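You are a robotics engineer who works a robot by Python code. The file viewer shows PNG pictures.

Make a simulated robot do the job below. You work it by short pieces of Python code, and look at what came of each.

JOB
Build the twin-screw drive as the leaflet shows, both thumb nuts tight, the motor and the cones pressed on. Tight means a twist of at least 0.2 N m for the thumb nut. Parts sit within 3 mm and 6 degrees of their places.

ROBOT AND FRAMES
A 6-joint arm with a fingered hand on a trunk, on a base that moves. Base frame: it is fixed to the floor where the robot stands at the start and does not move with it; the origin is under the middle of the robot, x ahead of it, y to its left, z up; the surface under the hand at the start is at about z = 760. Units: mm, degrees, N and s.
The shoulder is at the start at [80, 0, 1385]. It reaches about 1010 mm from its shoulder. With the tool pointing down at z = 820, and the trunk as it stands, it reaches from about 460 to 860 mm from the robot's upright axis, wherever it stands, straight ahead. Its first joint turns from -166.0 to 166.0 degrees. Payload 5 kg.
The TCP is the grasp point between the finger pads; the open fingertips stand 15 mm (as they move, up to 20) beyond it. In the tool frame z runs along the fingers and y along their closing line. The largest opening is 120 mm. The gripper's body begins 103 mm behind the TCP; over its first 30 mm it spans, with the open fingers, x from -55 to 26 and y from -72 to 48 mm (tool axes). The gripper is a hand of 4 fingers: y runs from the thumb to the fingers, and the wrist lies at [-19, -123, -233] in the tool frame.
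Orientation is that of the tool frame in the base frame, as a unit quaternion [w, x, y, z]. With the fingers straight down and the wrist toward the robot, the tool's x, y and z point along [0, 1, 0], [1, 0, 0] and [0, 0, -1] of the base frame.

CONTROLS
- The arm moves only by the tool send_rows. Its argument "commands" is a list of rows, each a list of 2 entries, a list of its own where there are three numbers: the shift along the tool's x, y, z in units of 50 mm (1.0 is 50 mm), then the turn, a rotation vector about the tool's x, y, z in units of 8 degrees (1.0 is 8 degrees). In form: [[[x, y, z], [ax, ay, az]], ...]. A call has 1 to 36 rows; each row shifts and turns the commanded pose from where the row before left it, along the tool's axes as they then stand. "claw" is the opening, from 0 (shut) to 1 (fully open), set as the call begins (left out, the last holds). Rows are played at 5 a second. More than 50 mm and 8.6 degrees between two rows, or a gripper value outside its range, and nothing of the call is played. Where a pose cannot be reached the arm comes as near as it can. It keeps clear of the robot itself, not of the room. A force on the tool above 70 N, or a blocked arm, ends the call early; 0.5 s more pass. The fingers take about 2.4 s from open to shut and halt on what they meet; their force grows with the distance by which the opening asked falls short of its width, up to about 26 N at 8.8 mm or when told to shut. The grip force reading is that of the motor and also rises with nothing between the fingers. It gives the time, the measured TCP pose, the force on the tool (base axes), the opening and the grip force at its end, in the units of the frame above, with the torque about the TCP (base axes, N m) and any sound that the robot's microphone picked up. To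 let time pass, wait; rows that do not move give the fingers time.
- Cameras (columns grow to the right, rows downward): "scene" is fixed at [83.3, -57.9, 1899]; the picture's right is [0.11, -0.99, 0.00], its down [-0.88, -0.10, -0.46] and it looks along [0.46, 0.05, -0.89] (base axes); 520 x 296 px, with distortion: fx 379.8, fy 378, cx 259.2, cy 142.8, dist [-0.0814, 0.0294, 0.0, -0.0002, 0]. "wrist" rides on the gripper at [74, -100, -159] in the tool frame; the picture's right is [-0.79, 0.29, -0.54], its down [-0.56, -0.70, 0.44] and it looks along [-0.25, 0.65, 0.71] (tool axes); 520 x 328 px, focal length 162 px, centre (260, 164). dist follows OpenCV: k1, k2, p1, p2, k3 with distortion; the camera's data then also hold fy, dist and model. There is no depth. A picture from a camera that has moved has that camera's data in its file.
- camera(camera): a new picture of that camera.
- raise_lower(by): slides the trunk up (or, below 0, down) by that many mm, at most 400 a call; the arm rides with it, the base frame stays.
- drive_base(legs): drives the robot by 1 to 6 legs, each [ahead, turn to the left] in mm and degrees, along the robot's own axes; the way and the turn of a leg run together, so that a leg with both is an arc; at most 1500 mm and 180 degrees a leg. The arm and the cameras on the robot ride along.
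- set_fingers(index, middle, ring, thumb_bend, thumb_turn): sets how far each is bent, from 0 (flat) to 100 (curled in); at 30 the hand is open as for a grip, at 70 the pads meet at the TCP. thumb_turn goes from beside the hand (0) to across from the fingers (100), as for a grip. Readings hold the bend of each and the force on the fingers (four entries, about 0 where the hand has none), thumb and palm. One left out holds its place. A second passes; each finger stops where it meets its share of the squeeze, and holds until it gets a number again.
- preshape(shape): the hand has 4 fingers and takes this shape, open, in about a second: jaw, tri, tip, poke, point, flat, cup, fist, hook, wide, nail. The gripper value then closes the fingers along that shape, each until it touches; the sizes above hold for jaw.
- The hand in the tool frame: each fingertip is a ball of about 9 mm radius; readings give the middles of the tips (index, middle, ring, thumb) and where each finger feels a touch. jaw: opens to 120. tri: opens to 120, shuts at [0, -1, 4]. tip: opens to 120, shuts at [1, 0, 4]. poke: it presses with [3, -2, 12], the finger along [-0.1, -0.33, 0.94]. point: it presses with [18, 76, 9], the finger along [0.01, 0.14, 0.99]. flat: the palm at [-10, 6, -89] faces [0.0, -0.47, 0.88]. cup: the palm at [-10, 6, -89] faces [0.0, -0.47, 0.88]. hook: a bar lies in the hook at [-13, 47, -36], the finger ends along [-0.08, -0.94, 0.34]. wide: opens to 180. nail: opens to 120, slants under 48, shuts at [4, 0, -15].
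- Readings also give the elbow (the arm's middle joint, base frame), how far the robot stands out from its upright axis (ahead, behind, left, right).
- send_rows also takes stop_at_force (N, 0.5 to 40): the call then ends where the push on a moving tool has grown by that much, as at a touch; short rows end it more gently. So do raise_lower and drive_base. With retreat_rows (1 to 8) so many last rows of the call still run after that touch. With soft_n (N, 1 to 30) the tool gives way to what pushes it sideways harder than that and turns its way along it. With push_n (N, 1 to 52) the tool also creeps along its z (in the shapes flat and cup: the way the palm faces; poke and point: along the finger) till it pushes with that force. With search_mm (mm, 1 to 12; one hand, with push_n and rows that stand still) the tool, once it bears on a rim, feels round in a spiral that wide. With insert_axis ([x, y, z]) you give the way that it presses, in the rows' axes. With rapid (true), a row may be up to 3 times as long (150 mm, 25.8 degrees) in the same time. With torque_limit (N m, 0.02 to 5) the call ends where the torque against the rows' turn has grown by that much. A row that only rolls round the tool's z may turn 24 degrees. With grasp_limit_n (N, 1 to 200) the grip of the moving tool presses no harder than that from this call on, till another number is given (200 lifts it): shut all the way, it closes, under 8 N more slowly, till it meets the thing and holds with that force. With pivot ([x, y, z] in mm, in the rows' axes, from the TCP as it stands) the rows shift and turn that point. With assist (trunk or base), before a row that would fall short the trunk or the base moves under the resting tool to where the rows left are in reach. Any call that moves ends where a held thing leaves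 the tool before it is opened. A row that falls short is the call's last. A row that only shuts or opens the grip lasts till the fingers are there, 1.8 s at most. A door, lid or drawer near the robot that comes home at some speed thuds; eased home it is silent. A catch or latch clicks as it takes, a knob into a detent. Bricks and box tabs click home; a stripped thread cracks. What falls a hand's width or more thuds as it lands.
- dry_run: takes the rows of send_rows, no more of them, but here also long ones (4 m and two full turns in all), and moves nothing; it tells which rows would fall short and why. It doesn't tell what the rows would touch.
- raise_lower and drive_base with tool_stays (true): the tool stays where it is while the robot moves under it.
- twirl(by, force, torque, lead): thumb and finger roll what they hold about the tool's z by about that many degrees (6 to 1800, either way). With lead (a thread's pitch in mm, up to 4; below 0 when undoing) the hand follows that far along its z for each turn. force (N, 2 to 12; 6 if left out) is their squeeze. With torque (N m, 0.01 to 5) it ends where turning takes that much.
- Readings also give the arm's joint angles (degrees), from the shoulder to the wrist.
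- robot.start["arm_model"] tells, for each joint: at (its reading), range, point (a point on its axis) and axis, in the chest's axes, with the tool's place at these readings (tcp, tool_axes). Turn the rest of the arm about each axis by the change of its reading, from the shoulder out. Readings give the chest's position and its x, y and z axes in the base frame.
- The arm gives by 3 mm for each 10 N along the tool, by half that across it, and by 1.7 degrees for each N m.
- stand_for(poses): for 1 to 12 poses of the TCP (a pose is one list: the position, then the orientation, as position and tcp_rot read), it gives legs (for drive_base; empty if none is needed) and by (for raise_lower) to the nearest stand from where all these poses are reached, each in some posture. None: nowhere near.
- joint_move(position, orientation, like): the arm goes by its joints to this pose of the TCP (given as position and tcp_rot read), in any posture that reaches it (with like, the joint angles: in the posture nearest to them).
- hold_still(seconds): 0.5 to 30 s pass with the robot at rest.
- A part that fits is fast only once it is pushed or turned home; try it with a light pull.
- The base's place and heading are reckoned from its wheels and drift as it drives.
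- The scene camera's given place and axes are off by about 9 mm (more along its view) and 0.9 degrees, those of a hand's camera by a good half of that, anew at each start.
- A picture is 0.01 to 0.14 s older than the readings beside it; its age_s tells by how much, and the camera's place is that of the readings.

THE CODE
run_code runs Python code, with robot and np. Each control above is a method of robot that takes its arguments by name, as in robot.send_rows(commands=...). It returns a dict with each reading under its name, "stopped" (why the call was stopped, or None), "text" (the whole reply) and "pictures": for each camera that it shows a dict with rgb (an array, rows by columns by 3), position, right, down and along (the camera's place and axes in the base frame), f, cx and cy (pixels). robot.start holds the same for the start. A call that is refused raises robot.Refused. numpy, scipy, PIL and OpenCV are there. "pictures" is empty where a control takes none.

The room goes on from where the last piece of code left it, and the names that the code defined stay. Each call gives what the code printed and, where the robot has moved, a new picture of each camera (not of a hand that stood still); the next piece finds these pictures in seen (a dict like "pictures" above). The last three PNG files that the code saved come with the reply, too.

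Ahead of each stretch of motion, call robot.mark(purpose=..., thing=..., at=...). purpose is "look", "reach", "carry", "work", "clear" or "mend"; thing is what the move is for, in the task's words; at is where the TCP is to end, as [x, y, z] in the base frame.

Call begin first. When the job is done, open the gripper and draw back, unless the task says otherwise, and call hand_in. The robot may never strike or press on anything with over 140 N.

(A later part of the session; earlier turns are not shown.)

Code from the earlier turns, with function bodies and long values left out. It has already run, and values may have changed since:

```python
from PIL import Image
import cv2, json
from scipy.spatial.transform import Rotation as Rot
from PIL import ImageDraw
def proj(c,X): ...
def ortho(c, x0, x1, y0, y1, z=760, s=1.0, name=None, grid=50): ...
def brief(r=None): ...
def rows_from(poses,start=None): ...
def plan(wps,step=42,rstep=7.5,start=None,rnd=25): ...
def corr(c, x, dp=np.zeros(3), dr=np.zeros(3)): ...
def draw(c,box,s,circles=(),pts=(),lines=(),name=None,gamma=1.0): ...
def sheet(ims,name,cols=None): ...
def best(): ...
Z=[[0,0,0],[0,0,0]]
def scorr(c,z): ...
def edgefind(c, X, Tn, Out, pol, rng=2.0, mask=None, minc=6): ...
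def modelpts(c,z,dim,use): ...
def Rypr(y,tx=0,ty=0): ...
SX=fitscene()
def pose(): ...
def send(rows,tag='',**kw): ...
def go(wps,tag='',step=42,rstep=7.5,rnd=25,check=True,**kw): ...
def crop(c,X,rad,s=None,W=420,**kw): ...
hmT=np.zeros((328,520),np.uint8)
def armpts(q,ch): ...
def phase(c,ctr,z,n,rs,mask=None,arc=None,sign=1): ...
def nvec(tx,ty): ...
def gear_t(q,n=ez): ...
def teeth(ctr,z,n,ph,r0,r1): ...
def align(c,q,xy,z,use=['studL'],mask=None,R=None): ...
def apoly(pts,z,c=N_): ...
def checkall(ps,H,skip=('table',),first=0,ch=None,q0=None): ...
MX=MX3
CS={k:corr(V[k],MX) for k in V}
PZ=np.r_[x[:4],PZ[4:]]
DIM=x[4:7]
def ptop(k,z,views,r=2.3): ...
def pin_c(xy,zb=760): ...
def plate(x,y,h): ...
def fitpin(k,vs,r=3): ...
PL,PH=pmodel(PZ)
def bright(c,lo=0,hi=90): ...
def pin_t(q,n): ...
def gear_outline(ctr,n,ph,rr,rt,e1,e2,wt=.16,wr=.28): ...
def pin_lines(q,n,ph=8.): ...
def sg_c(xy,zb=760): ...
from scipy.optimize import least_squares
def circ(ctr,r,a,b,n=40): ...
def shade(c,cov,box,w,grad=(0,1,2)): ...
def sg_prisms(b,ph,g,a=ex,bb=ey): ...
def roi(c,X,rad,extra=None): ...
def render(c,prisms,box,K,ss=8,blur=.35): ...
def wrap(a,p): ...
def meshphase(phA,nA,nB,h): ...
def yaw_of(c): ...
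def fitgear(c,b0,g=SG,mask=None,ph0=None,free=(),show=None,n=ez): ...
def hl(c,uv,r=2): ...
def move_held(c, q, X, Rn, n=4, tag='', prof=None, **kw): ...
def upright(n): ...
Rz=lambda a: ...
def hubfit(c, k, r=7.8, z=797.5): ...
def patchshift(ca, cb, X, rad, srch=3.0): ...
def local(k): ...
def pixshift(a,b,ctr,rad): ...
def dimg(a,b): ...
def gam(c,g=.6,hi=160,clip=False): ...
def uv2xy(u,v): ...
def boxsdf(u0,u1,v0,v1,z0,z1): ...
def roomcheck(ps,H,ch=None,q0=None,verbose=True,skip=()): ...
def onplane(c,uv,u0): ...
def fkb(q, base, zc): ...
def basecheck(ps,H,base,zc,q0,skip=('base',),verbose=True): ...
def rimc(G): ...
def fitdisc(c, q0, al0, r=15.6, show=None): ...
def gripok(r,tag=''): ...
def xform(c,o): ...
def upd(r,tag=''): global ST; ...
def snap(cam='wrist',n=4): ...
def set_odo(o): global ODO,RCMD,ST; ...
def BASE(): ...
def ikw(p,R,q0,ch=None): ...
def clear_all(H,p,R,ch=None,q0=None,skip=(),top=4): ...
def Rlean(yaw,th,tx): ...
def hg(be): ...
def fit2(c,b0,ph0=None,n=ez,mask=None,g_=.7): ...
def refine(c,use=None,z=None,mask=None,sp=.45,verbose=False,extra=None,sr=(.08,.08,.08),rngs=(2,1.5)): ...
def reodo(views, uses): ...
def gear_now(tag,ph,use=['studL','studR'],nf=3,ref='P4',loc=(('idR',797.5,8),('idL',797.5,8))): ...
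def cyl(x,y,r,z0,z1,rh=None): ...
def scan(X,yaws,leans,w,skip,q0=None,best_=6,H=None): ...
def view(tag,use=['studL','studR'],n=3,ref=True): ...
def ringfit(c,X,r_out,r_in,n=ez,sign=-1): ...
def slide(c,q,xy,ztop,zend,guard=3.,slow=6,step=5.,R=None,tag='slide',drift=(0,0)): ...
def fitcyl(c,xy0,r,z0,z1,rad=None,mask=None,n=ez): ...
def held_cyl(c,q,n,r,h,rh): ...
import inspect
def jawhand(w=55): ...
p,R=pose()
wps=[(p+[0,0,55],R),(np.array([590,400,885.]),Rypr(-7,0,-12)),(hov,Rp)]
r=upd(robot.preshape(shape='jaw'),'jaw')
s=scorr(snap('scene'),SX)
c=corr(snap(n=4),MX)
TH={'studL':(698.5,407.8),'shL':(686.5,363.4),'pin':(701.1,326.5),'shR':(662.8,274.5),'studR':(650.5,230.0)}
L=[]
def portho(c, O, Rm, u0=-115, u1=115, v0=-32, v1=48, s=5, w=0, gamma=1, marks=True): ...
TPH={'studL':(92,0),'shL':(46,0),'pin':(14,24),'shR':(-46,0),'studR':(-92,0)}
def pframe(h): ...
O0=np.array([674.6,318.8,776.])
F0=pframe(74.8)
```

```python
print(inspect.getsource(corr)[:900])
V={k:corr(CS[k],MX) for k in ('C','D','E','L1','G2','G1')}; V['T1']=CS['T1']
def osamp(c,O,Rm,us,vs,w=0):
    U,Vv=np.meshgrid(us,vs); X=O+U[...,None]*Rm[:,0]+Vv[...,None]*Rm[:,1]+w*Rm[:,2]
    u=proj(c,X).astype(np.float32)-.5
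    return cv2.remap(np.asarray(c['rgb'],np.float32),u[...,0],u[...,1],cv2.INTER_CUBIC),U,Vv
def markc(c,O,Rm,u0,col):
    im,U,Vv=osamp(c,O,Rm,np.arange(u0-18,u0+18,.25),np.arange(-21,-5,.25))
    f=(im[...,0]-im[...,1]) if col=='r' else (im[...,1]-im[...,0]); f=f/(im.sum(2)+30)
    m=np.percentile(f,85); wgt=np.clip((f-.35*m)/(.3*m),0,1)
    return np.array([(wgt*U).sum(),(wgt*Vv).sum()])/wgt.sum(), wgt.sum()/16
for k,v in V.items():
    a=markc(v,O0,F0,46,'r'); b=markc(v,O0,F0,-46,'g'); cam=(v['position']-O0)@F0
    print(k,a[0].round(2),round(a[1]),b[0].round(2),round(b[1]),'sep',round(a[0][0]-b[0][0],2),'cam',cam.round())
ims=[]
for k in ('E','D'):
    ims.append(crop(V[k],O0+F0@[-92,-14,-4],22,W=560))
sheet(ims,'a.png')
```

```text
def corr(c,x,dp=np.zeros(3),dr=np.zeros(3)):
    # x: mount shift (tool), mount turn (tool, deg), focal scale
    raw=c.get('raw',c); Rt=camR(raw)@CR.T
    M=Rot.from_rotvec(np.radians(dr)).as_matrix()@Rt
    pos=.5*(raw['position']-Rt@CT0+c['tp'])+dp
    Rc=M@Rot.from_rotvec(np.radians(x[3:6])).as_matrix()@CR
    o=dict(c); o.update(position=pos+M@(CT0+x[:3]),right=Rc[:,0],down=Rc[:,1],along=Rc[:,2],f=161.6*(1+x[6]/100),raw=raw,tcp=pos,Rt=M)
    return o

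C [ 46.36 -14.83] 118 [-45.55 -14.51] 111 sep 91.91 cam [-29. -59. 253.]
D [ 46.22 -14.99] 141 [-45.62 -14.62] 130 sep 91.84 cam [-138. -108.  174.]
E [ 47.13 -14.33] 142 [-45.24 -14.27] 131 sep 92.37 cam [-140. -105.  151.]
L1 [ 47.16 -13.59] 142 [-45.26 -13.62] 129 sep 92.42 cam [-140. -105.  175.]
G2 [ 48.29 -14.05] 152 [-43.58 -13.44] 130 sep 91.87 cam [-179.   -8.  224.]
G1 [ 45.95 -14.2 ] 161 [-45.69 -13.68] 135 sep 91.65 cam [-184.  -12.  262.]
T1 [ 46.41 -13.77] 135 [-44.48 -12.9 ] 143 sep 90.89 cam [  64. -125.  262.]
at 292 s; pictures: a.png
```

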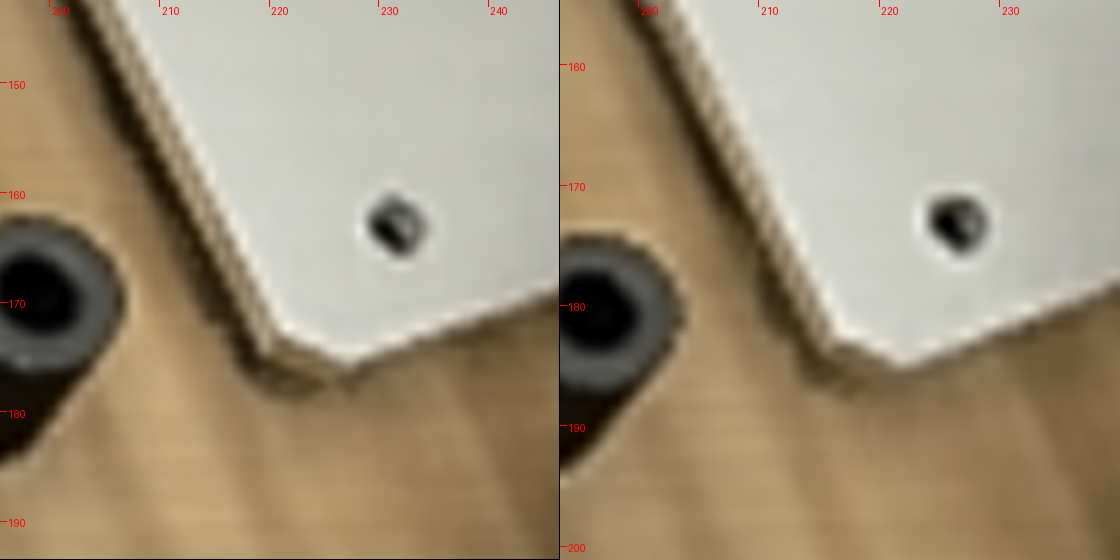

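```python
G=O0+F0@[-3,11.8,0]; G[2]=777.2
p,R=pose(); d0=c['tcp']-p; print(G,d0)
Rp=Rypr(-15.1)
wps=[(G+[0,0,35]-d0*[1,1,0],Rp),(G+[0,0,1]-d0*[1,1,0],Rp)]
ps=plan(wps,16,7,rnd=20)
checkall(ps,jawhand(72),skip=('top',))
r=send(rows_from(ps),'down',claw=72/120)
print(r['fingertips'],r['finger forces'])
c=corr(snap(n=3),MX); CS['T2']=c; print(c['tcp'])
tips=[(c['tcp']+c['Rt']@t,9,'v') for t in c['tips']]
draw(c,(140,110,300,260),7,circles=[(O0+F0@[*v,0],3.5) for v in TPH.values()]+tips,name='a.png',gamma=.75)
print([((t[0]-O0)@F0).round(1) for t in tips])
```

```text
[685.2006271  312.81111821 777.2       ] [ 0.11307015  0.95104827 -1.08358614]
ik 0.0 j6 91 n 8 box2:79 box2:65 box2:52 box2:39 box2:26 box2:16 table:10 table:4
t 294.5 p [686.3  313.69 777.1 ] ypr [-14.8  -0.3  -0.1] F [0.3, 0.0, 0.0] M [0.0, 0.03, -0.01] w 72.3 gf 0.1 stop None
[[8.1, 44.5, 5.0], [-14.8, 44.4, 5.1], [-35.5, 45.8, -0.6], [-0.3, -46.1, 4.4]] [0.0, 0.0, 0.0, 0.0, 0.0, 0.0]
[685.66701888 314.09337475 776.94147173]
[array([ 6.8, 56.4, -3.8]), array([-16.1,  56.4,  -3.9]), array([-36.8,  58. ,   1.8]), array([ -2.3, -34.2,  -3.7])]
at 295 s; pictures: scene, wrist, a.png
```

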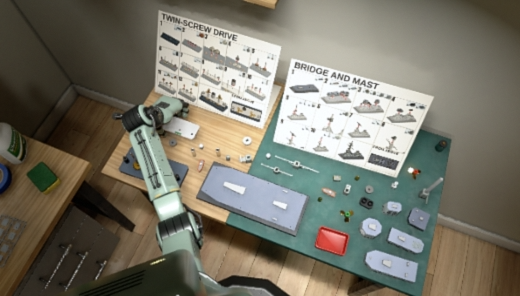

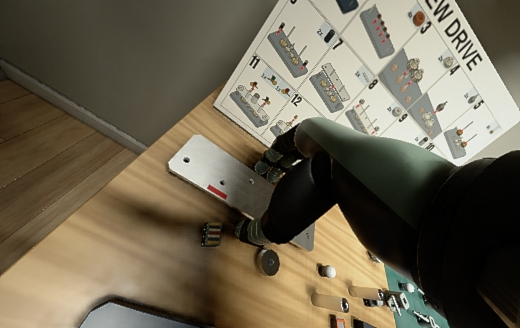

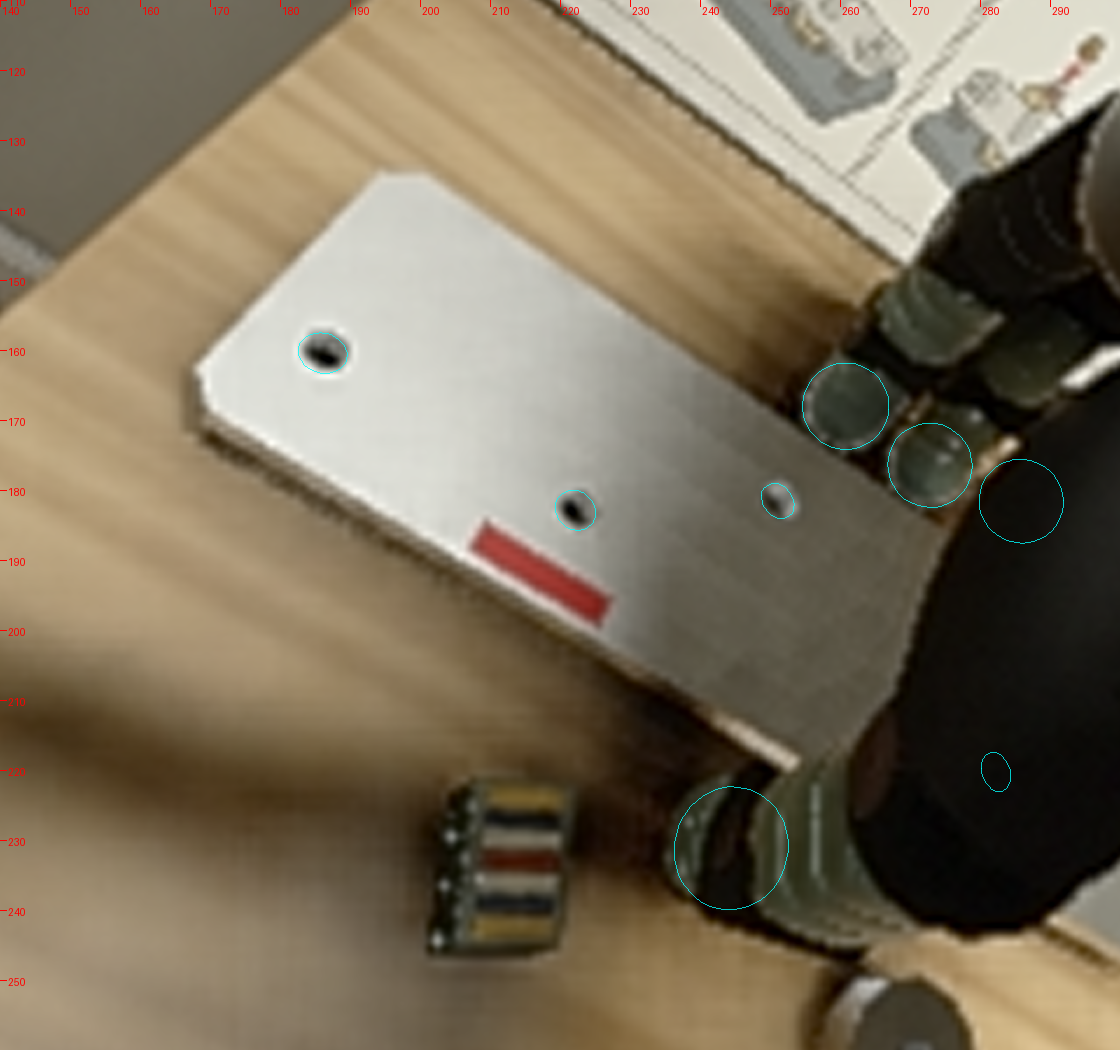

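```python
portho(c,O0,F0,s=5,gamma=.7).save('a.png')
for k,rng in (('T2',(8,22)),('T2',(60,95)),('E',(-85,-55)),('E',(-20,20)),('D',(-85,-55)),('L1',(-85,-55))):
    v=c if k=='T2' else V[k]; vs=np.arange(-27,-14,.5)
    im,U,Vv=osamp(v,O0,F0,np.arange(*rng,.5),vs); cam=(v['position']-O0)@F0
    print(k,rng,'slope',round((-18.5-cam[1])/cam[2],2),' '.join('%d'%x for x in im.mean((1,2))))
print(vs)
```

```text
T2 (8, 22) slope 0.46 8 8 8 9 8 6 5 4 4 4 3 2 2 5 13 22 28 31 36 44 52 55 54 53 53 54
T2 (60, 95) slope 0.46 97 96 94 92 91 91 90 89 84 72 58 48 41 40 55 77 88 94 118 166 209 222 217 210 207 206
E (-85, -55) slope 0.57 114 110 103 91 73 52 34 23 22 36 70 110 136 139 134 142 169 198 212 212 206 201 199 199 199 199
E (-20, 20) slope 0.57 117 115 108 94 73 48 25 12 15 35 70 107 131 135 131 133 147 162 172 174 172 170 169 168 168 168
D (-85, -55) slope 0.51 117 115 111 103 89 71 52 37 32 43 70 103 126 135 141 157 183 204 212 209 204 201 200 200 200 200
L1 (-85, -55) slope 0.49 123 118 115 112 109 103 91 75 56 41 35 45 73 108 133 142 148 167 194 213 216 211 205 202 201 201
[-27.  -26.5 -26.  -25.5 -25.  -24.5 -24.  -23.5 -23.  -22.5 -22.  -21.5
 -21.  -20.5 -20.  -19.5 -19.  -18.5 -18.  -17.5 -17.  -16.5 -16.  -15.5
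 -15.  -14.5]
at 295 s; pictures: a.png
```

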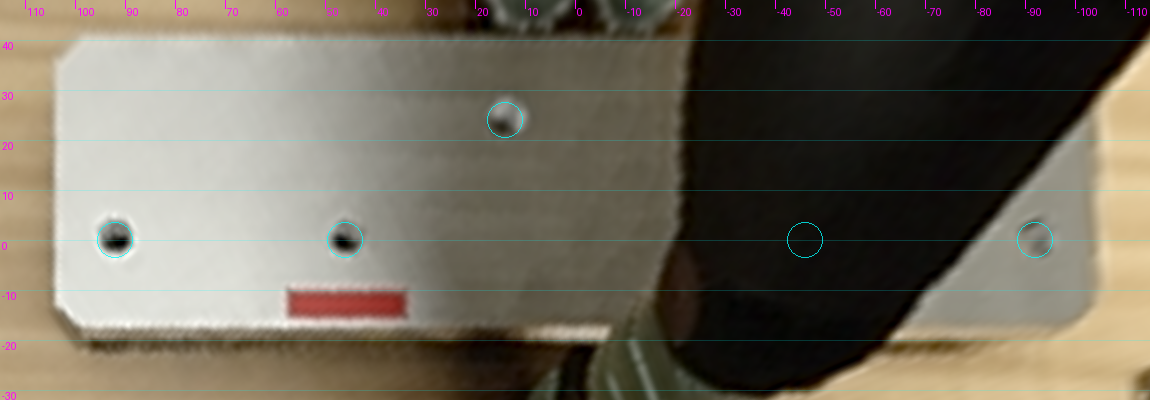

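```python
r=send([Z],'grip',claw=40/120,grasp_limit_n=18)
print(r['fingertips'],r['finger forces'],r['touch'],r['bend'])
c=corr(snap(n=3),MX); CS['T3']=c; print(c['tcp'])
sheet([portho(CS['T2'],O0,F0,s=5,gamma=.7),portho(c,O0,F0,s=5,gamma=.7)],'a.png',cols=1)
```

```text
t 296.0 p [686.3  313.89 776.8 ] ypr [-14.8  -0.3  -0.1] F [0.8, 0.7, 0.4] M [0.03, 0.01, 0.0] w 51.7 gf 18.3 stop None
[[7.5, 35.6, 5.2], [-15.3, 35.8, 4.7], [-35.3, 34.8, -0.2], [1.3, -36.4, 4.2]] [9.8, 5.9, 1.5, 0.1, 17.1, 0.0] [[7.3, 29.8, 4.6], [-15.0, 27.8, 3.4], [-35.0, 26.5, 0.3], [1.3, -29.9, 4.1]] [53.0, 53.0, 53.0, 54.0, 100.0]
[685.67312189 314.31600839 776.63277166]
at 296 s; pictures: scene, wrist, a.png
```

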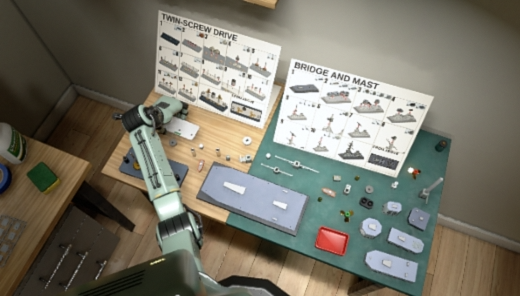

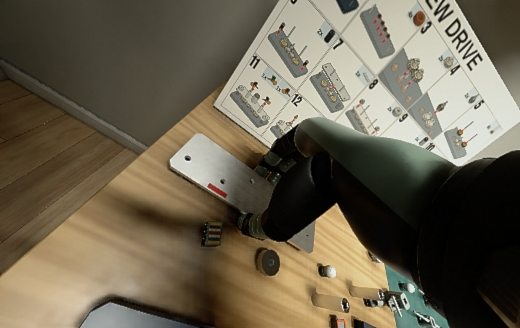

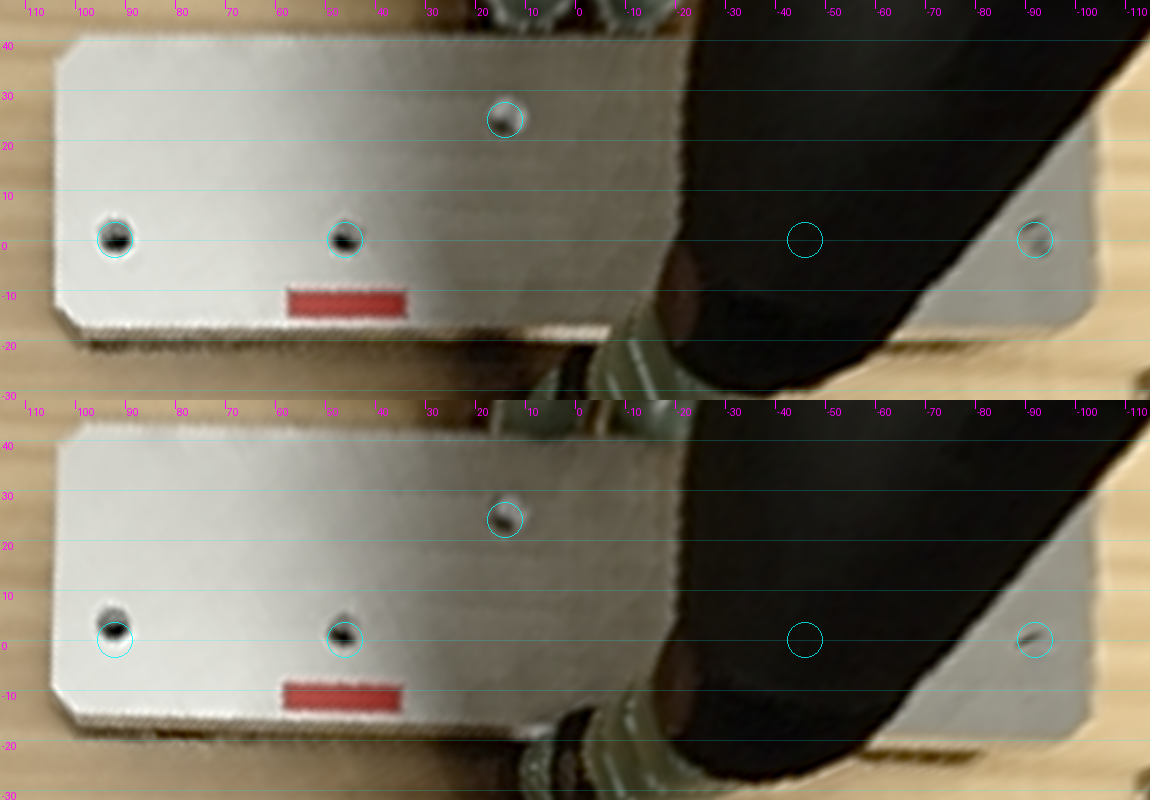

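```python
TG=np.array([*PZ[:2],0.]); FT=pframe(PZ[2]); print(PZ)
robot.mark(purpose='carry',thing='top plate',at=[516,329,805])
p,R=pose()
r=send(rows_from([(p+[0,0,z],R) for z in (3,9,18,26,30)]),'lift')
print(r['fingertips'],r['finger forces'],r['touch'])
c=corr(snap(n=3),MX); CS['T4']=c; print(c['tcp'])
# outline of the top face, in the plate's frame
def tp_pts(parts=('fl','bl','l','fr','r','mk')):
    X=[];T=[];N=[];P=[];K=[]
    def seg(a,b,n,pol,k,st=2.):
        a,b=np.array(a,float),np.array(b,float); L=np.linalg.norm(b-a)
        for t in np.linspace(0,1,max(2,int(L/st))):
            X.append(np.r_[a+(b-a)*t,0]); T.append(np.r_[(b-a)/L,0]); N.append(np.r_[n,0]); P.append(pol); K.append(k)
    if 'fl' in parts: seg((96,-18),(30,-18),(0,-1),-1,'fl')
    if 'bl' in parts: seg((96,40),(22,40),(0,1),0,'bl')
    if 'l' in parts: seg((104,-10),(104,32),(1,0),0,'l')
    if 'fr' in parts: seg((-70,-18),(-96,-18),(0,-1),0,'fr',1.5)
    if 'r' in parts: seg((-104,-10),(-104,16),(-1,0),0,'r',1.5)
    if 'mk' in parts:
        seg((56,-11),(36,-11),(0,1),1,'mt'); seg((58,-12.5),(58,-14.5),(1,0),1,'ml',.7); seg((34,-12.5),(34,-14.5),(-1,0),1,'mr',.7)
    return np.array(X),np.array(T),np.array(N),np.array(P),np.array(K)
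def fit_tp(c,O,F,sp=(3,3,1.),sr=(1.5,2,3),rngs=(3.5,2,1.5,1.5),parts=('fl','bl','l','fr','r','mk'),bias=None,ball=True,quiet=False):
    X,T,N,P,K=tp_pts(parts); d=np.zeros(6); nomask=np.zeros((328,520),np.uint8)
    if bias: X=X+N*np.array([bias.get(k,0) for k in K])[:,None]
    def fr(d): return O+F@d[:3],Rot.from_rotvec(F@np.radians(d[3:])).as_matrix()@F
    for rng in rngs:
        o,f_=fr(d); u,n,ok=edgefind(c,o+X@f_.T,T@f_.T,N@f_.T,P,rng=rng,mask=nomask,minc=5)
        def res(d):
            o,f_=fr(d); return ((proj(c,o+X@f_.T)-u)*n).sum(1)
        def f(d):
            e=res(d)[ok]/.35
            return np.r_[np.sign(e)*np.sqrt(np.log1p(e*e)),d[:3]/sp,d[3:]/sr]
        s=least_squares(f,d); d=s.x
    e=res(d); cov=np.linalg.inv(s.jac.T@s.jac)
    if not quiet: print('d',d.round(2),'sd',np.sqrt(np.diag(cov)).round(2),{k:(int((ok&(K==k)).sum()),round(float(np.median(e[ok&(K==k)])),2)) for k in dict.fromkeys(K) if (ok&(K==k)).any()})
    return fr(d)
o2,f2=fit_tp(CS['T2'],O0,F0,sp=(3,3,.05),sr=(.02,.02,3))
o2b,f2b=fit_tp(CS['T2'],O0,F0)
o3,f3=fit_tp(CS['T3'],O0+F0@[0,1,0],pframe(73.5))
k3=CS['T3']; tr=lambda k0,k1,o,f:(k1['tcp']+k1['Rt']@k0['Rt'].T@(o-k0['tcp']),k1['Rt']@k0['Rt'].T@f)
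o4,f4=fit_tp(c,*tr(k3,c,o3,f3)); print(o4,f4)
sheet([portho(CS['T2'],o2,f2,s=5,gamma=.7),portho(k3,o3,f3,s=5,gamma=.7),portho(c,o4,f4,s=5,gamma=.7)],'a.png',cols=1)
```

```text
[506.05035291 333.62228926  77.20429763 775.23943864 815.
 787.5        797.5        786.5       ]
t 297.5 p [685.19 314.77 806.8 ] ypr [-14.8  -0.3  -0.1] F [0.2, 0.6, -1.5] M [-0.01, 0.0, 0.03] w 50.4 gf 18.1 stop None
[[7.5, 35.4, 4.9], [-14.3, 35.4, 4.7], [-35.9, 33.6, -1.1], [1.3, -36.4, 4.2]] [9.4, 5.9, 1.8, 0.1, 17.3, 0.0] [[8.1, 28.2, 4.9], [-13.9, 27.8, 5.2], [-34.7, 27.3, 0.1], [0.6, -30.4, 3.5]]
[685.21936727 314.7796564  806.18658459]
d [-0.12  0.62  0.05 -0.01  0.    0.03] sd [0.08 0.08 0.05 0.02 0.02 0.07] {np.str_('fl'): (33, -0.18), np.str_('bl'): (37, -0.22), np.str_('l'): (21, -0.1), np.str_('fr'): (8, -0.07), np.str_('r'): (17, -0.24), np.str_('mt'): (10, -0.23), np.str_('ml'): (2, 0.31), np.str_('mr'): (2, -0.14)}
d [-0.24  0.25  0.67 -0.29  0.18  0.13] sd [0.12 0.18 0.26 0.26 0.18 0.1 ] {np.str_('fl'): (33, -0.07), np.str_('bl'): (37, -0.02), np.str_('l'): (21, -0.01), np.str_('fr'): (8, 0.03), np.str_('r'): (17, -0.01), np.str_('mt'): (10, -0.32), np.str_('ml'): (2, 0.11), np.str_('mr'): (2, 0.11)}
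d [ 0.33 -0.58  0.3  -0.3  -0.03 -0.22] sd [0.13 0.17 0.26 0.26 0.18 0.1 ] {np.str_('fl'): (33, -0.04), np.str_('bl'): (37, 0.0), np.str_('l'): (21, -0.02), np.str_('fr'): (8, -0.0), np.str_('r'): (17, -0.01), np.str_('mt'): (10, -0.34), np.str_('ml'): (2, 0.19), np.str_('mr'): (2, 0.05)}
d [ 0.13 -0.48 -0.14  0.08 -0.5   0.31] sd [0.14 0.17 0.28 0.28 0.2  0.11] {np.str_('fl'): (33, -0.03), np.str_('bl'): (37, 0.0), np.str_('l'): (21, -0.0), np.str_('fr'): (14, 0.01), np.str_('r'): (17, -0.02), np.str_('mt'): (10, -0.3), np.str_('ml'): (2, 0.2), np.str_('mr'): (2, 0.22)}
[674.23536445 319.75212724 805.72154949] [[ 2.83628269e-01  9.58899764e-01 -9.07258694e-04]
 [ 9.58766660e-01 -2.83368196e-01  9.22697144e-03]
 [-8.49522561e-03  3.59389018e-03  9.99897854e-01]]
at 298 s; pictures: scene, wrist, a.png
```

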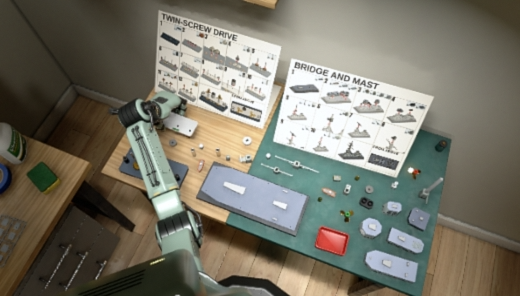

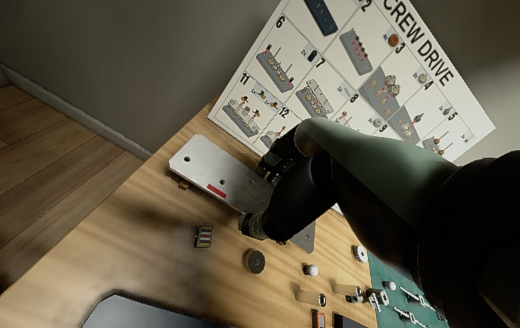

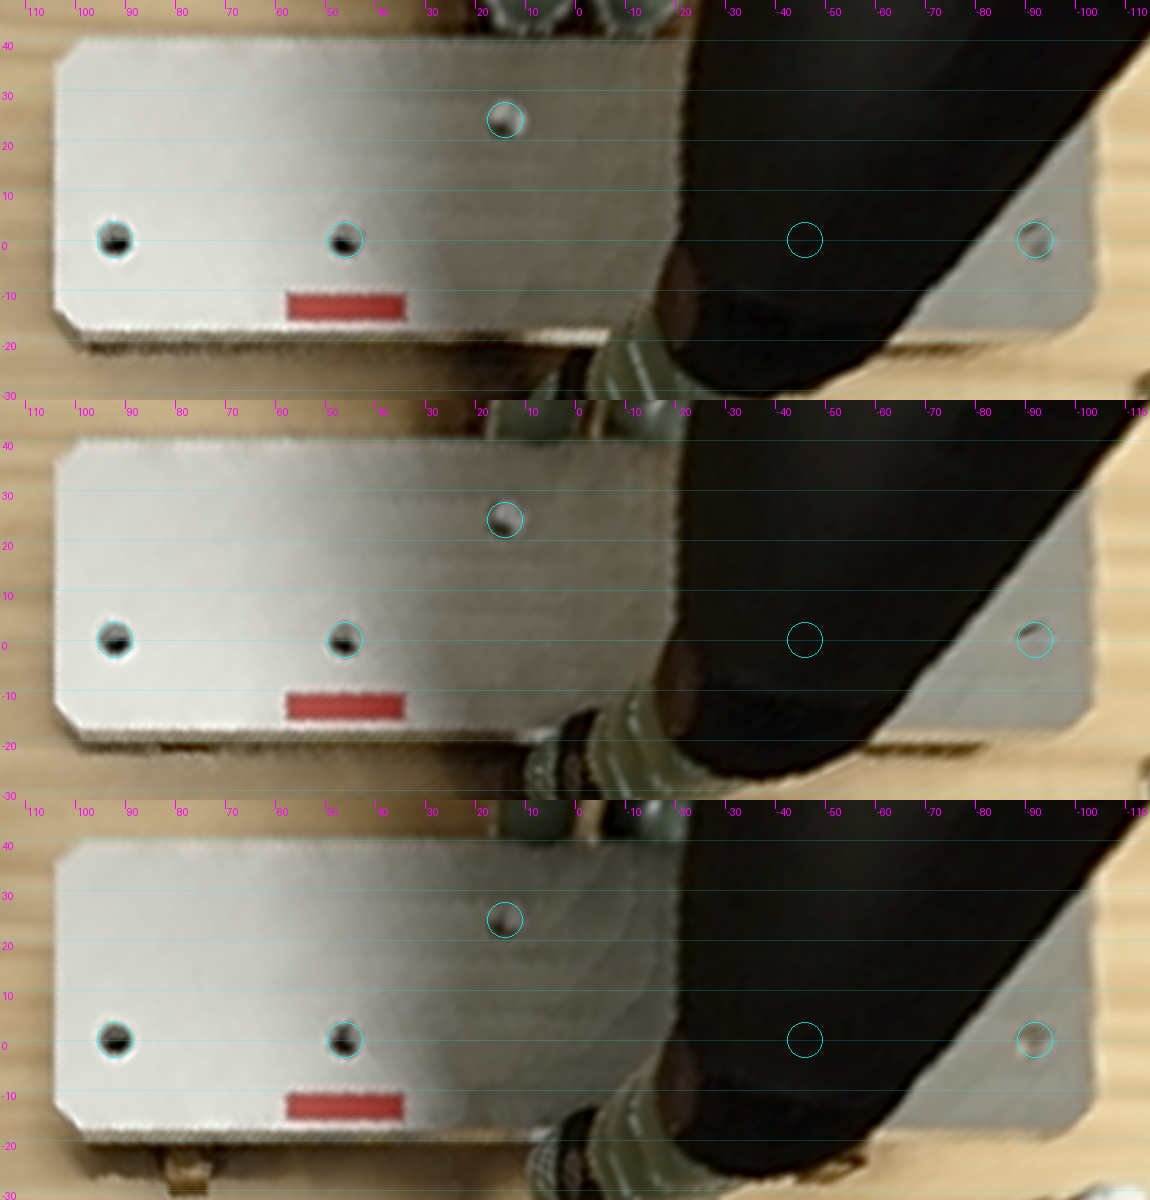

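```python
def tp_tool(c,o,f): return c['Rt'].T@(o-c['tcp']),c['Rt'].T@f
qo,qf=tp_tool(c,o4,f4); print(qo,qf)
pm,Rm=pose()
dRw=FT@f4.T; Rn=dRw@Rm; print(Rot.from_matrix(dRw).as_rotvec(degrees=True))
Xt=np.r_[PZ[:2],888.]
pt=pm+(Xt-dRw@(o4-c['tcp'])-c['tcp']); print(pt)
wps=[(np.array([650,318,885.]),Rm),(np.array([580,324,pt[2]+6]),Rn),(pt,Rn)]
ps=plan(wps,26,7,rnd=25)
checkall(ps,jawhand(55),skip=('top',))
print([ (p_.round(0).tolist()) for p_,_ in ps])
dn=[(pt+[0,0,-z],Rn) for z in (20,40,60,85)]
checkall(dn,jawhand(55),skip=('top',))
print(robot.dry_run(commands=rows_from(ps+dn))['text'][:200])
```

```text
[  2.00300151 -11.8909435    0.40826054] [[ 0.99930353 -0.02921078  0.01061081]
 [ 0.02962557  0.99943751  0.00190794]
 [ 0.01048714  0.00143549 -0.9999004 ]]
[0.52501581 0.07263356 3.67565808]
[517.30088846 329.35260255 889.02255683]
ik 0.0 j6 104 n 10 box2:33 box2:53 box2:76 sh1:81 sh1:66 sh1:52 sh1:40 sh1:35 sh2:36 sh2:39
[[680.0, 315.0, 818.0], [670.0, 316.0, 842.0], [659.0, 317.0, 865.0], [644.0, 319.0, 882.0], [622.0, 320.0, 889.0], [596.0, 323.0, 892.0], [571.0, 325.0, 894.0], [546.0, 327.0, 892.0], [527.0, 329.0, 890.0], [517.0, 329.0, 889.0]]
ik 0.0 j6 101 n 4 sh2:38 pinions:30 pinions:17 pin:8
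every row is in reach
fingertips at the last pose, as now bent (base frame): [[557.0, 322.0, 799.0], [552.0, 301.0, 798.0], [546.0, 279.0, 803.0], [485.0, 331.0, 800.0]]
at 298 s; pictures: scene, wrist
```

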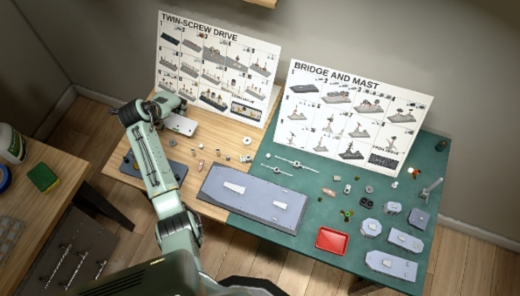

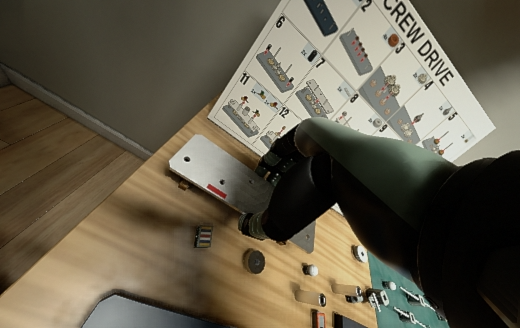

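```python
r=send(rows_from(ps),'carry')
print(r['fingertips'],r['finger forces'])
c=corr(snap(n=3),MX); CS['T5']=c; print(c['tcp'])
o5,f5=fit_tp(c,c['tcp']+c['Rt']@qo,c['Rt']@qf); print(o5,f5)
draw(c,(130,110,350,328),5,circles=[(o5+f5@[*v,0],3.5) for v in TPH.values()]+[((*PL[k],z),3,None,(255,255,0,200)) for k,z in (('studL',815),('studR',815),('shL',871),('shR',871),('shL',840),('shR',840),('pin',811))],name='a.png',gamma=.7)
```

```text
t 300.1 p [515.68 328.1  889.1 ] ypr [-11.3   0.1   0.6] F [0.0, -0.9, -1.9] M [0.01, 0.04, 0.01] w 50.4 gf 17.8 stop None
[[7.5, 35.4, 4.9], [-14.3, 35.4, 4.7], [-35.7, 34.6, -0.6], [0.2, -36.0, 2.2]] [9.6, 5.9, 2.2, 0.0, 17.7, 0.0]
[515.69605506 328.62817513 888.01731327]
d [-0.59 -1.    0.13  0.06  0.21 -0.12] sd [0.15 0.19 0.29 0.3  0.22 0.12] {np.str_('fl'): (32, -0.01), np.str_('bl'): (37, 0.02), np.str_('l'): (21, 0.02), np.str_('fr'): (17, -0.25), np.str_('r'): (17, -0.02), np.str_('mt'): (10, -0.54), np.str_('ml'): (2, 0.28), np.str_('mr'): (2, 0.24)}
[503.31038463 332.54185367 887.77840403] [[ 0.22371729  0.97453086  0.00319171]
 [ 0.97440462 -0.22331025 -0.00636206]
 [ 0.00580697 -0.00427847  0.99986865]]
at 300 s; pictures: scene, wrist, a.png
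```

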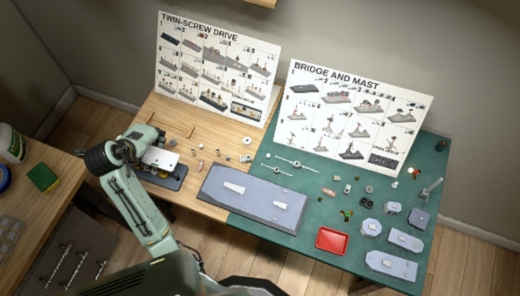

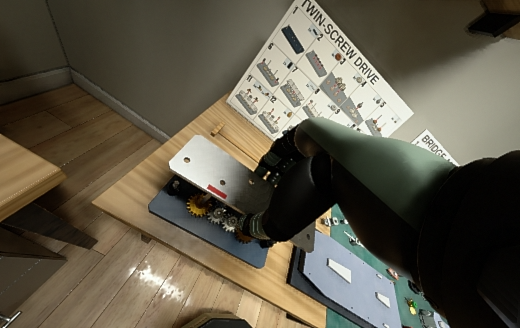

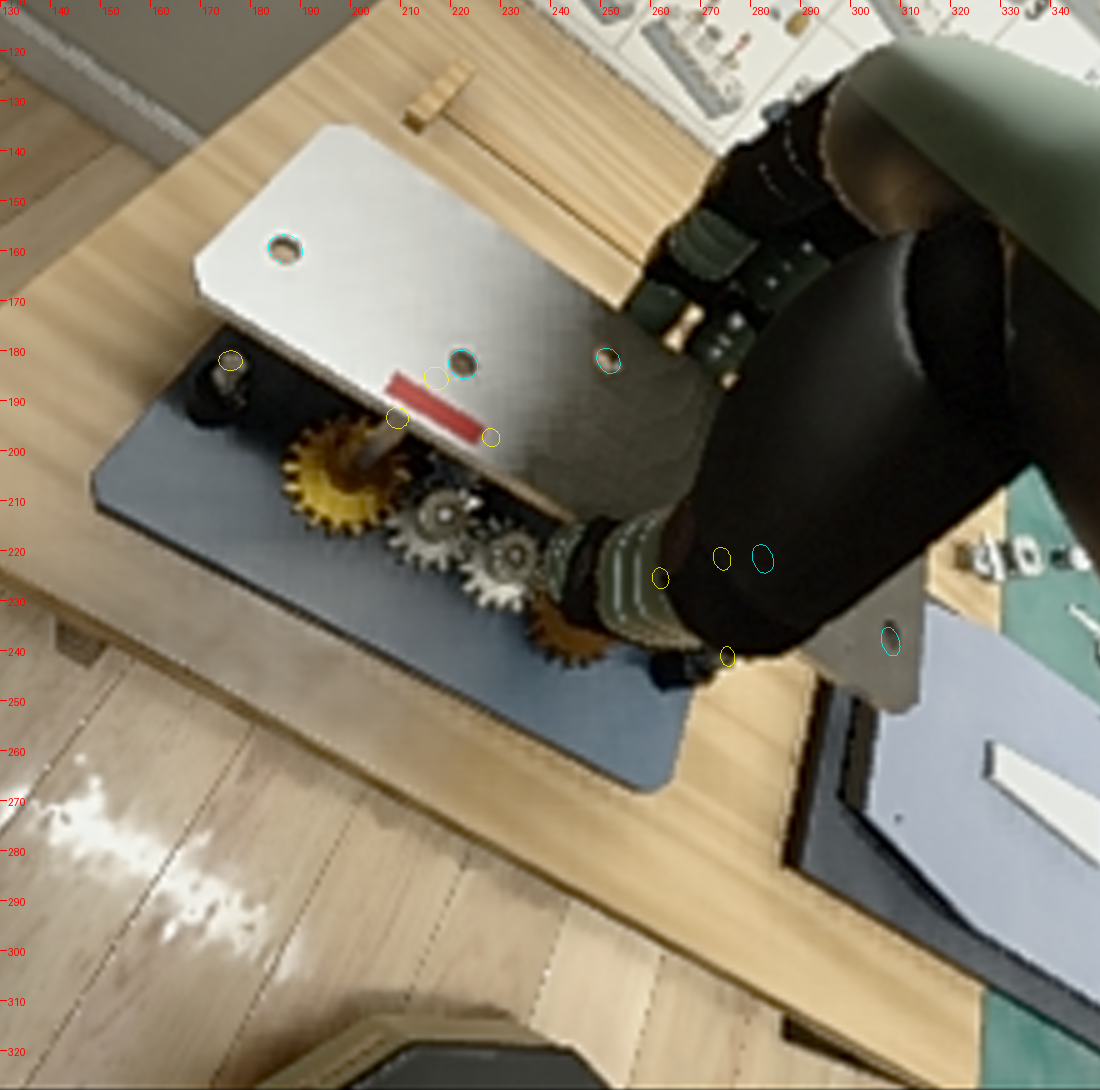

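```python
hmJ=hmT.copy()
cv2.fillPoly(hmJ,[np.array([(166,161),(194,132),(203,132),(254,166),(262,150),(300,115),(330,130),(320,215),(317,253),(308,256),(288,244),(272,244),(248,241),(236,232),(234,218),(166,172)],np.int32)],1)
def tpview(tag,use=['studL'],ref=True):
    global qo,qf
    c=corr(snap(n=3),MX)
    if ref: c=refine(c,use=use,mask=hmJ,sp=np.array([1.,1.,.6]),sr=(.1,.1,.4),rngs=(2.5,2,1.5))
    CS[tag]=c
    o,f=fit_tp(c,c['tcp']+c['Rt']@qo,c['Rt']@qf,sp=(2,2,.5),sr=(.5,.7,2),rngs=(2.5,1.5,1.5)); qo,qf=tp_tool(c,o,f)
    for k,v in TPH.items(): print(k,((o+f@[*v,-5]-np.r_[PL[k],0])@FT).round(2),end='; ')
    print(); return c,o,f
c,o5,f5=tpview('T5')
vv=c; M=modelpts(vv,PZ,DIM,['studL']); u,n,ok=edgefind(vv,*M,rng=1.5,mask=hmJ)
I=draw(c,(140,160,290,280),7,circles=[((*PL[k],z),3,None,(255,255,0,200)) for k,z in (('studL',815),('shL',800),('shL',830),('pin',811))],gamma=.6)
d=ImageDraw.Draw(I)
for a in u[ok]: x,y=(a-[140,160])*7; d.ellipse([x-1,y-1,x+1,y+1],fill=(255,0,0))
I.save('a.png')
# shaft tops as seen before the plate came
k=CS['K10']; k2=CS['K9']
sheet([crop(v,(*PL[s],860),22,W=300,gamma=.7,circles=[((*PL[s],z),3) for z in (873,850)]) for v in (k,k2,CS['K5'],CS['K8']) for s in ('shL','shR')],'b.png',cols=4)
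```

```text
refine [ 0.5   0.85  0.34  0.   -0.01  0.01] 79 med px 0.11
d [-0.55 -0.95  0.05 -0.    0.15 -0.14] sd [0.13 0.16 0.24 0.24 0.18 0.11] {np.str_('fl'): (33, -0.02), np.str_('bl'): (37, 0.01), np.str_('l'): (21, 0.0), np.str_('fr'): (17, -0.25), np.str_('r'): (17, -0.03), np.str_('mt'): (10, -0.54), np.str_('ml'): (2, 0.34), np.str_('mr'): (2, 0.18)}
studL [-6.900e-01 -1.880e+00  8.835e+02]; shL [-6.8000e-01 -1.9900e+00  8.8328e+02]; pin [-7.2000e-01 -2.0800e+00  8.8304e+02]; shR [-6.6000e-01 -2.2200e+00  8.8282e+02]; studR [-6.500e-01 -2.330e+00  8.826e+02];
at 300 s; pictures: a.png, b.png
```

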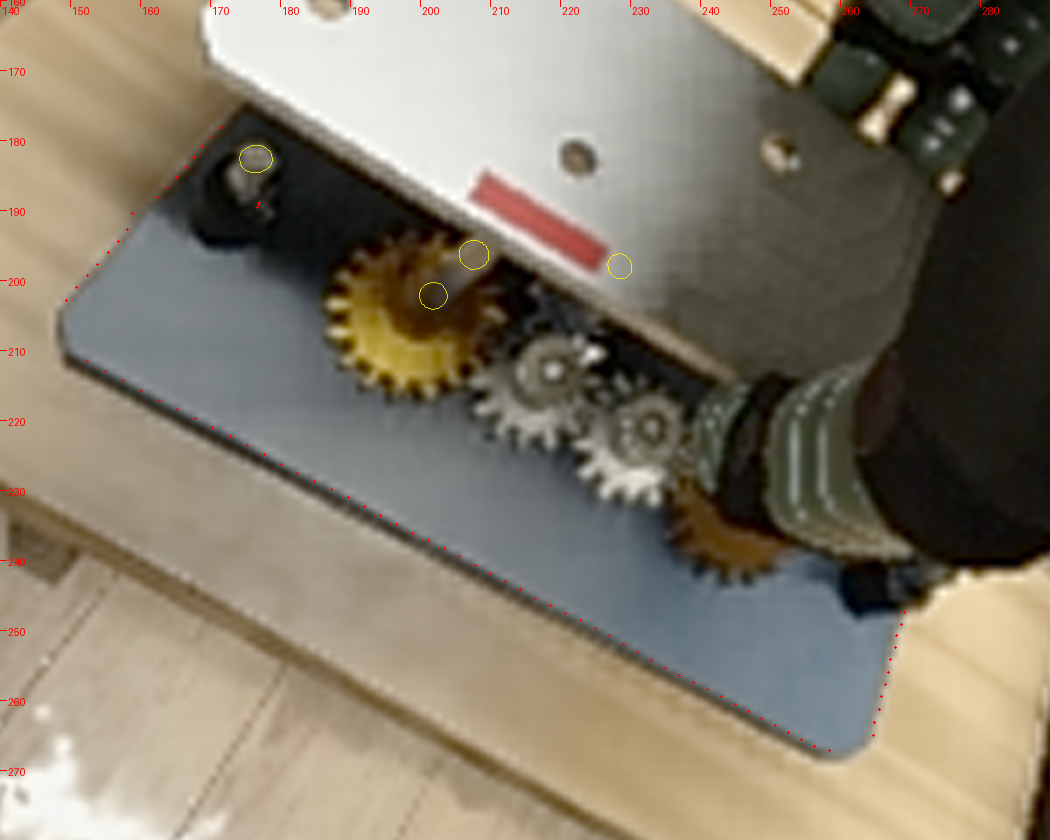

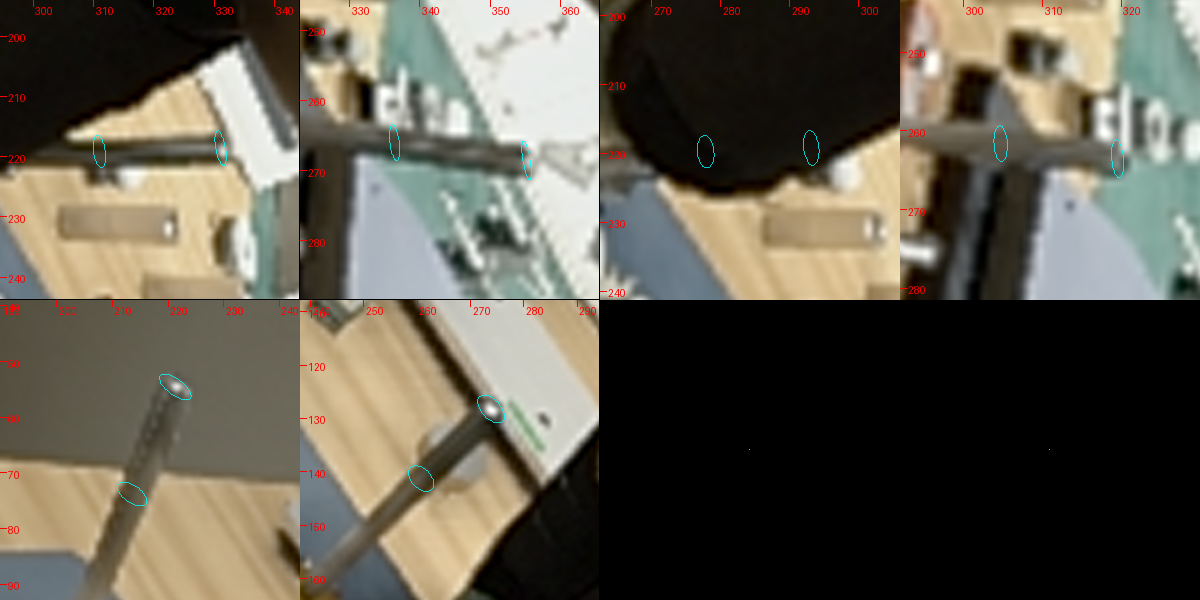

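```python
def tpmove(c,o,f,zs,guard=3.,off=(0,0),gain=(1,1),tag='tp',**kw):
    # zs: heights of the underside, row by row; the first row takes the sideways part and the turn
    pm,Rm=pose(); rv=Rot.from_matrix(FT@f.T).as_rotvec()*[gain[0],gain[0],gain[1]]; dR=Rot.from_rotvec(rv).as_matrix(); ps=[]
    for z in zs:
        X=np.r_[PZ[:2],z+5]+FT@[*off,0]
        ps.append((pm+(X-dR@(o-c['tcp'])-c['tcp']),dR@Rm))
    print('turn',np.degrees(rv).round(2),'first',(ps[0][0]-pm).round(2))
    if guard: kw['stop_at_force']=guard
    r=send(rows_from(ps),tag,**kw); print(r['finger forces'],r['fingertips']); return r
r=tpmove(c,o5,f5,[880,877,874,871,868,865,860,852],gain=(.6,1))
c,o,f=tpview('T6')
draw(c,(130,110,350,328),5,circles=[(o+f@[*v,0],3.5) for v in TPH.values()]+[((*PL[k],z),3,None,(255,255,0,200)) for k,z in (('studL',815),('studR',815),('shL',871),('shR',871))],name='a.png',gamma=.7)
```

```text
turn [-0.18 -0.07  0.13] first [ 2.2   0.24 -3.02]
t 301.7 p [518.48 328.74 880.5 ] ypr [-11.2   0.3   0.7] F [0.2, 0.1, -1.1] M [0.01, 0.03, -0.02] w 48.1 gf 18.0 stop stopped in row 5: the force on the tool changed by as much as was asked; the commanded pose now lies on the row's line, as far along as the tool got
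[8.0, 5.0, 1.0, 0.0, 13.9, 0.0] [[8.1, 32.1, 4.1], [-14.6, 33.4, 5.0], [-36.0, 34.0, 0.3], [0.5, -33.8, 2.7]]
refine [ 0.55  1.25 -0.14  0.04 -0.02  0.1 ] 87 med px 0.1
d [ 0.14 -0.38 -0.13  0.66 -0.09 -0.34] sd [0.13 0.16 0.23 0.23 0.17 0.1 ] {np.str_('fl'): (31, 0.03), np.str_('bl'): (37, 0.05), np.str_('l'): (21, -0.1), np.str_('fr'): (15, -0.18), np.str_('r'): (17, -0.01), np.str_('mt'): (10, -0.66), np.str_('ml'): (2, 0.39), np.str_('mr'): (2, -0.0)}
studL [3.6000e-01 9.5000e-01 8.7466e+02]; shL [3.8000e-01 5.5000e-01 8.7452e+02]; pin [1.90e-01 2.50e-01 8.74e+02]; shR [ 4.2000e-01 -2.7000e-01  8.7425e+02]; studR [ 4.4000e-01 -6.7000e-01  8.7411e+02];
at 302 s; pictures: scene, wrist, a.png
```

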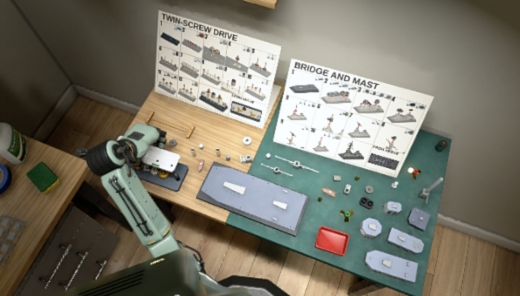

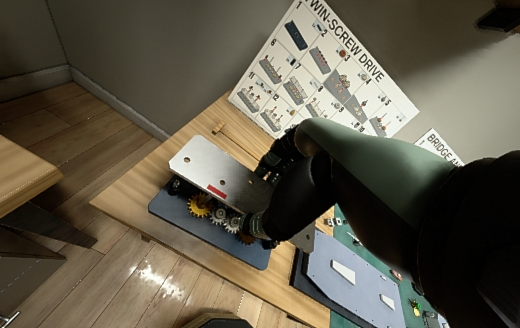

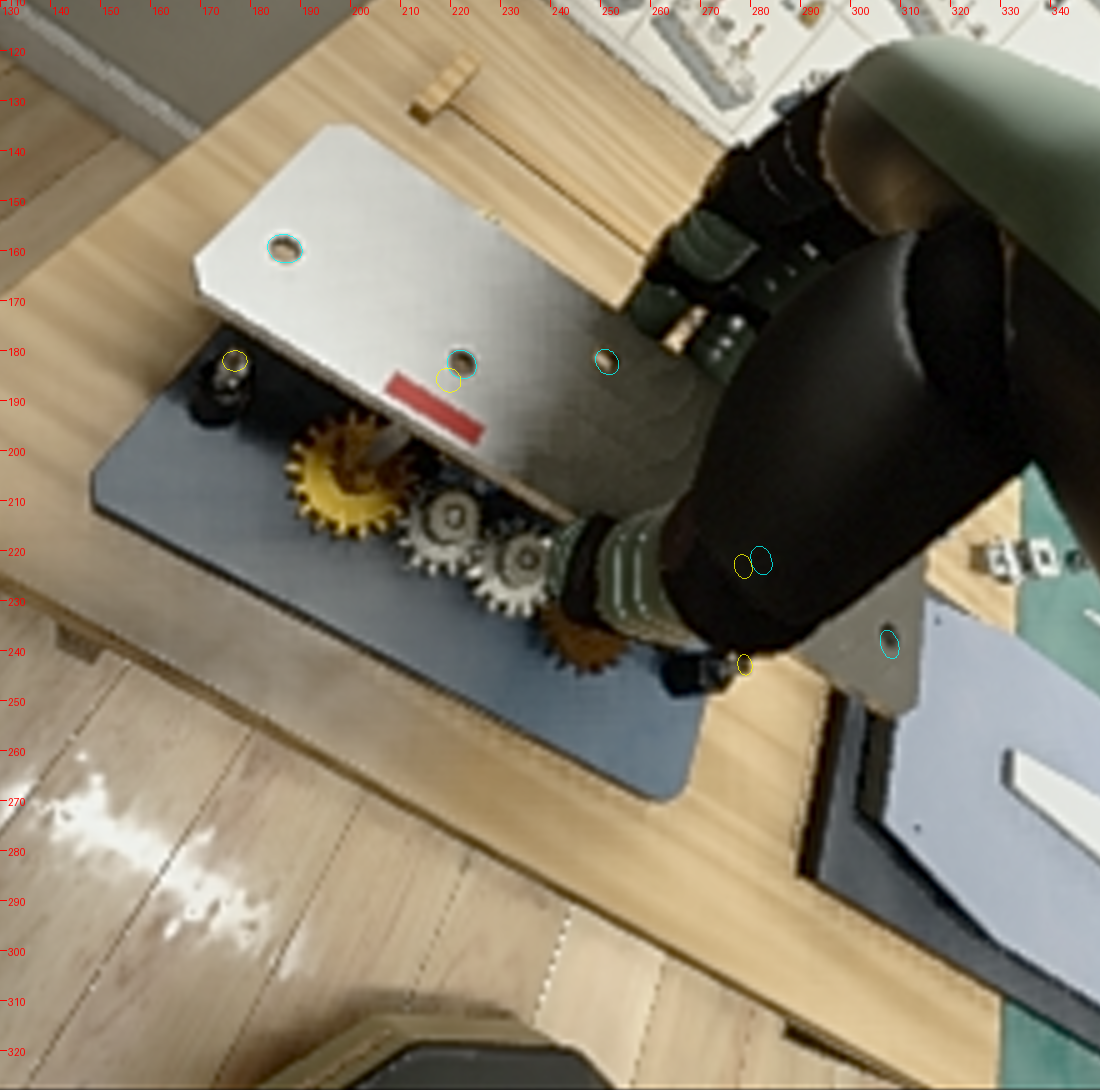

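```python
print(r['text'])
for i in range(4):
    k=robot.camera(camera='wrist'); print({x:k[x] for x in ('fingertips','finger forces','touch','ft_force','moment','grip_width') if x in k})
sheet([draw(CS[t],(190,170,240,215),11,gamma=.55) for t in ('T5','T6')],'a.png')
```

```text
time: 301.7
position: [522.5, 322.4, 880.5]
tcp_rot: [-0.006, 0.777, 0.629, 0.003]
ft_force: [0.2, 0.1, -1.1]
moment: [0.01, 0.03, -0.02]
grip_width: 48.1
finger_force: 18.0
shape: jaw
bend: [55.0, 54.0, 54.0, 54.0, 100.0]
finger forces: [8.0, 5.0, 1.0, 0.0, 13.9, 0.0]
fingertips: [[8.1, 32.1, 4.1], [-14.6, 33.4, 5.0], [-36.0, 34.0, 0.3], [0.5, -33.8, 2.7]]
touch: [[7.7, 29.7, 4.5], [-14.1, 28.1, 5.1], [-34.6, 26.6, 1.2], [0.3, -29.7, 2.3]]
joint angles: [-11.4, 16.3, 0.0, 112.4, -28.9, -102.5, 40.2]
elbow: [179.4, 136.4, 932.9]
joints allow a turn about the tool's z of: [30.0, -120.0]
trunk travel left (down, up): [-590.0, 250.0]
robot x, y, heading: [-6.8, 1.0, 29.5]
stands out: [679.0, 296.0, 338.0, 338.0]
chest position: [-2.9, -2.9, 1311.4]
chest axes: [[0.8698, 0.4934, 0.0001], [-0.4934, 0.8698, 0.0], [-0.0001, -0.0001, 1.0]]
stopped in row 5: the force on the tool changed by as much as was asked; the commanded pose now lies on the row's line, as far along as the tool got
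{}
{}
{}
{}
at 302 s; pictures: a.png
```

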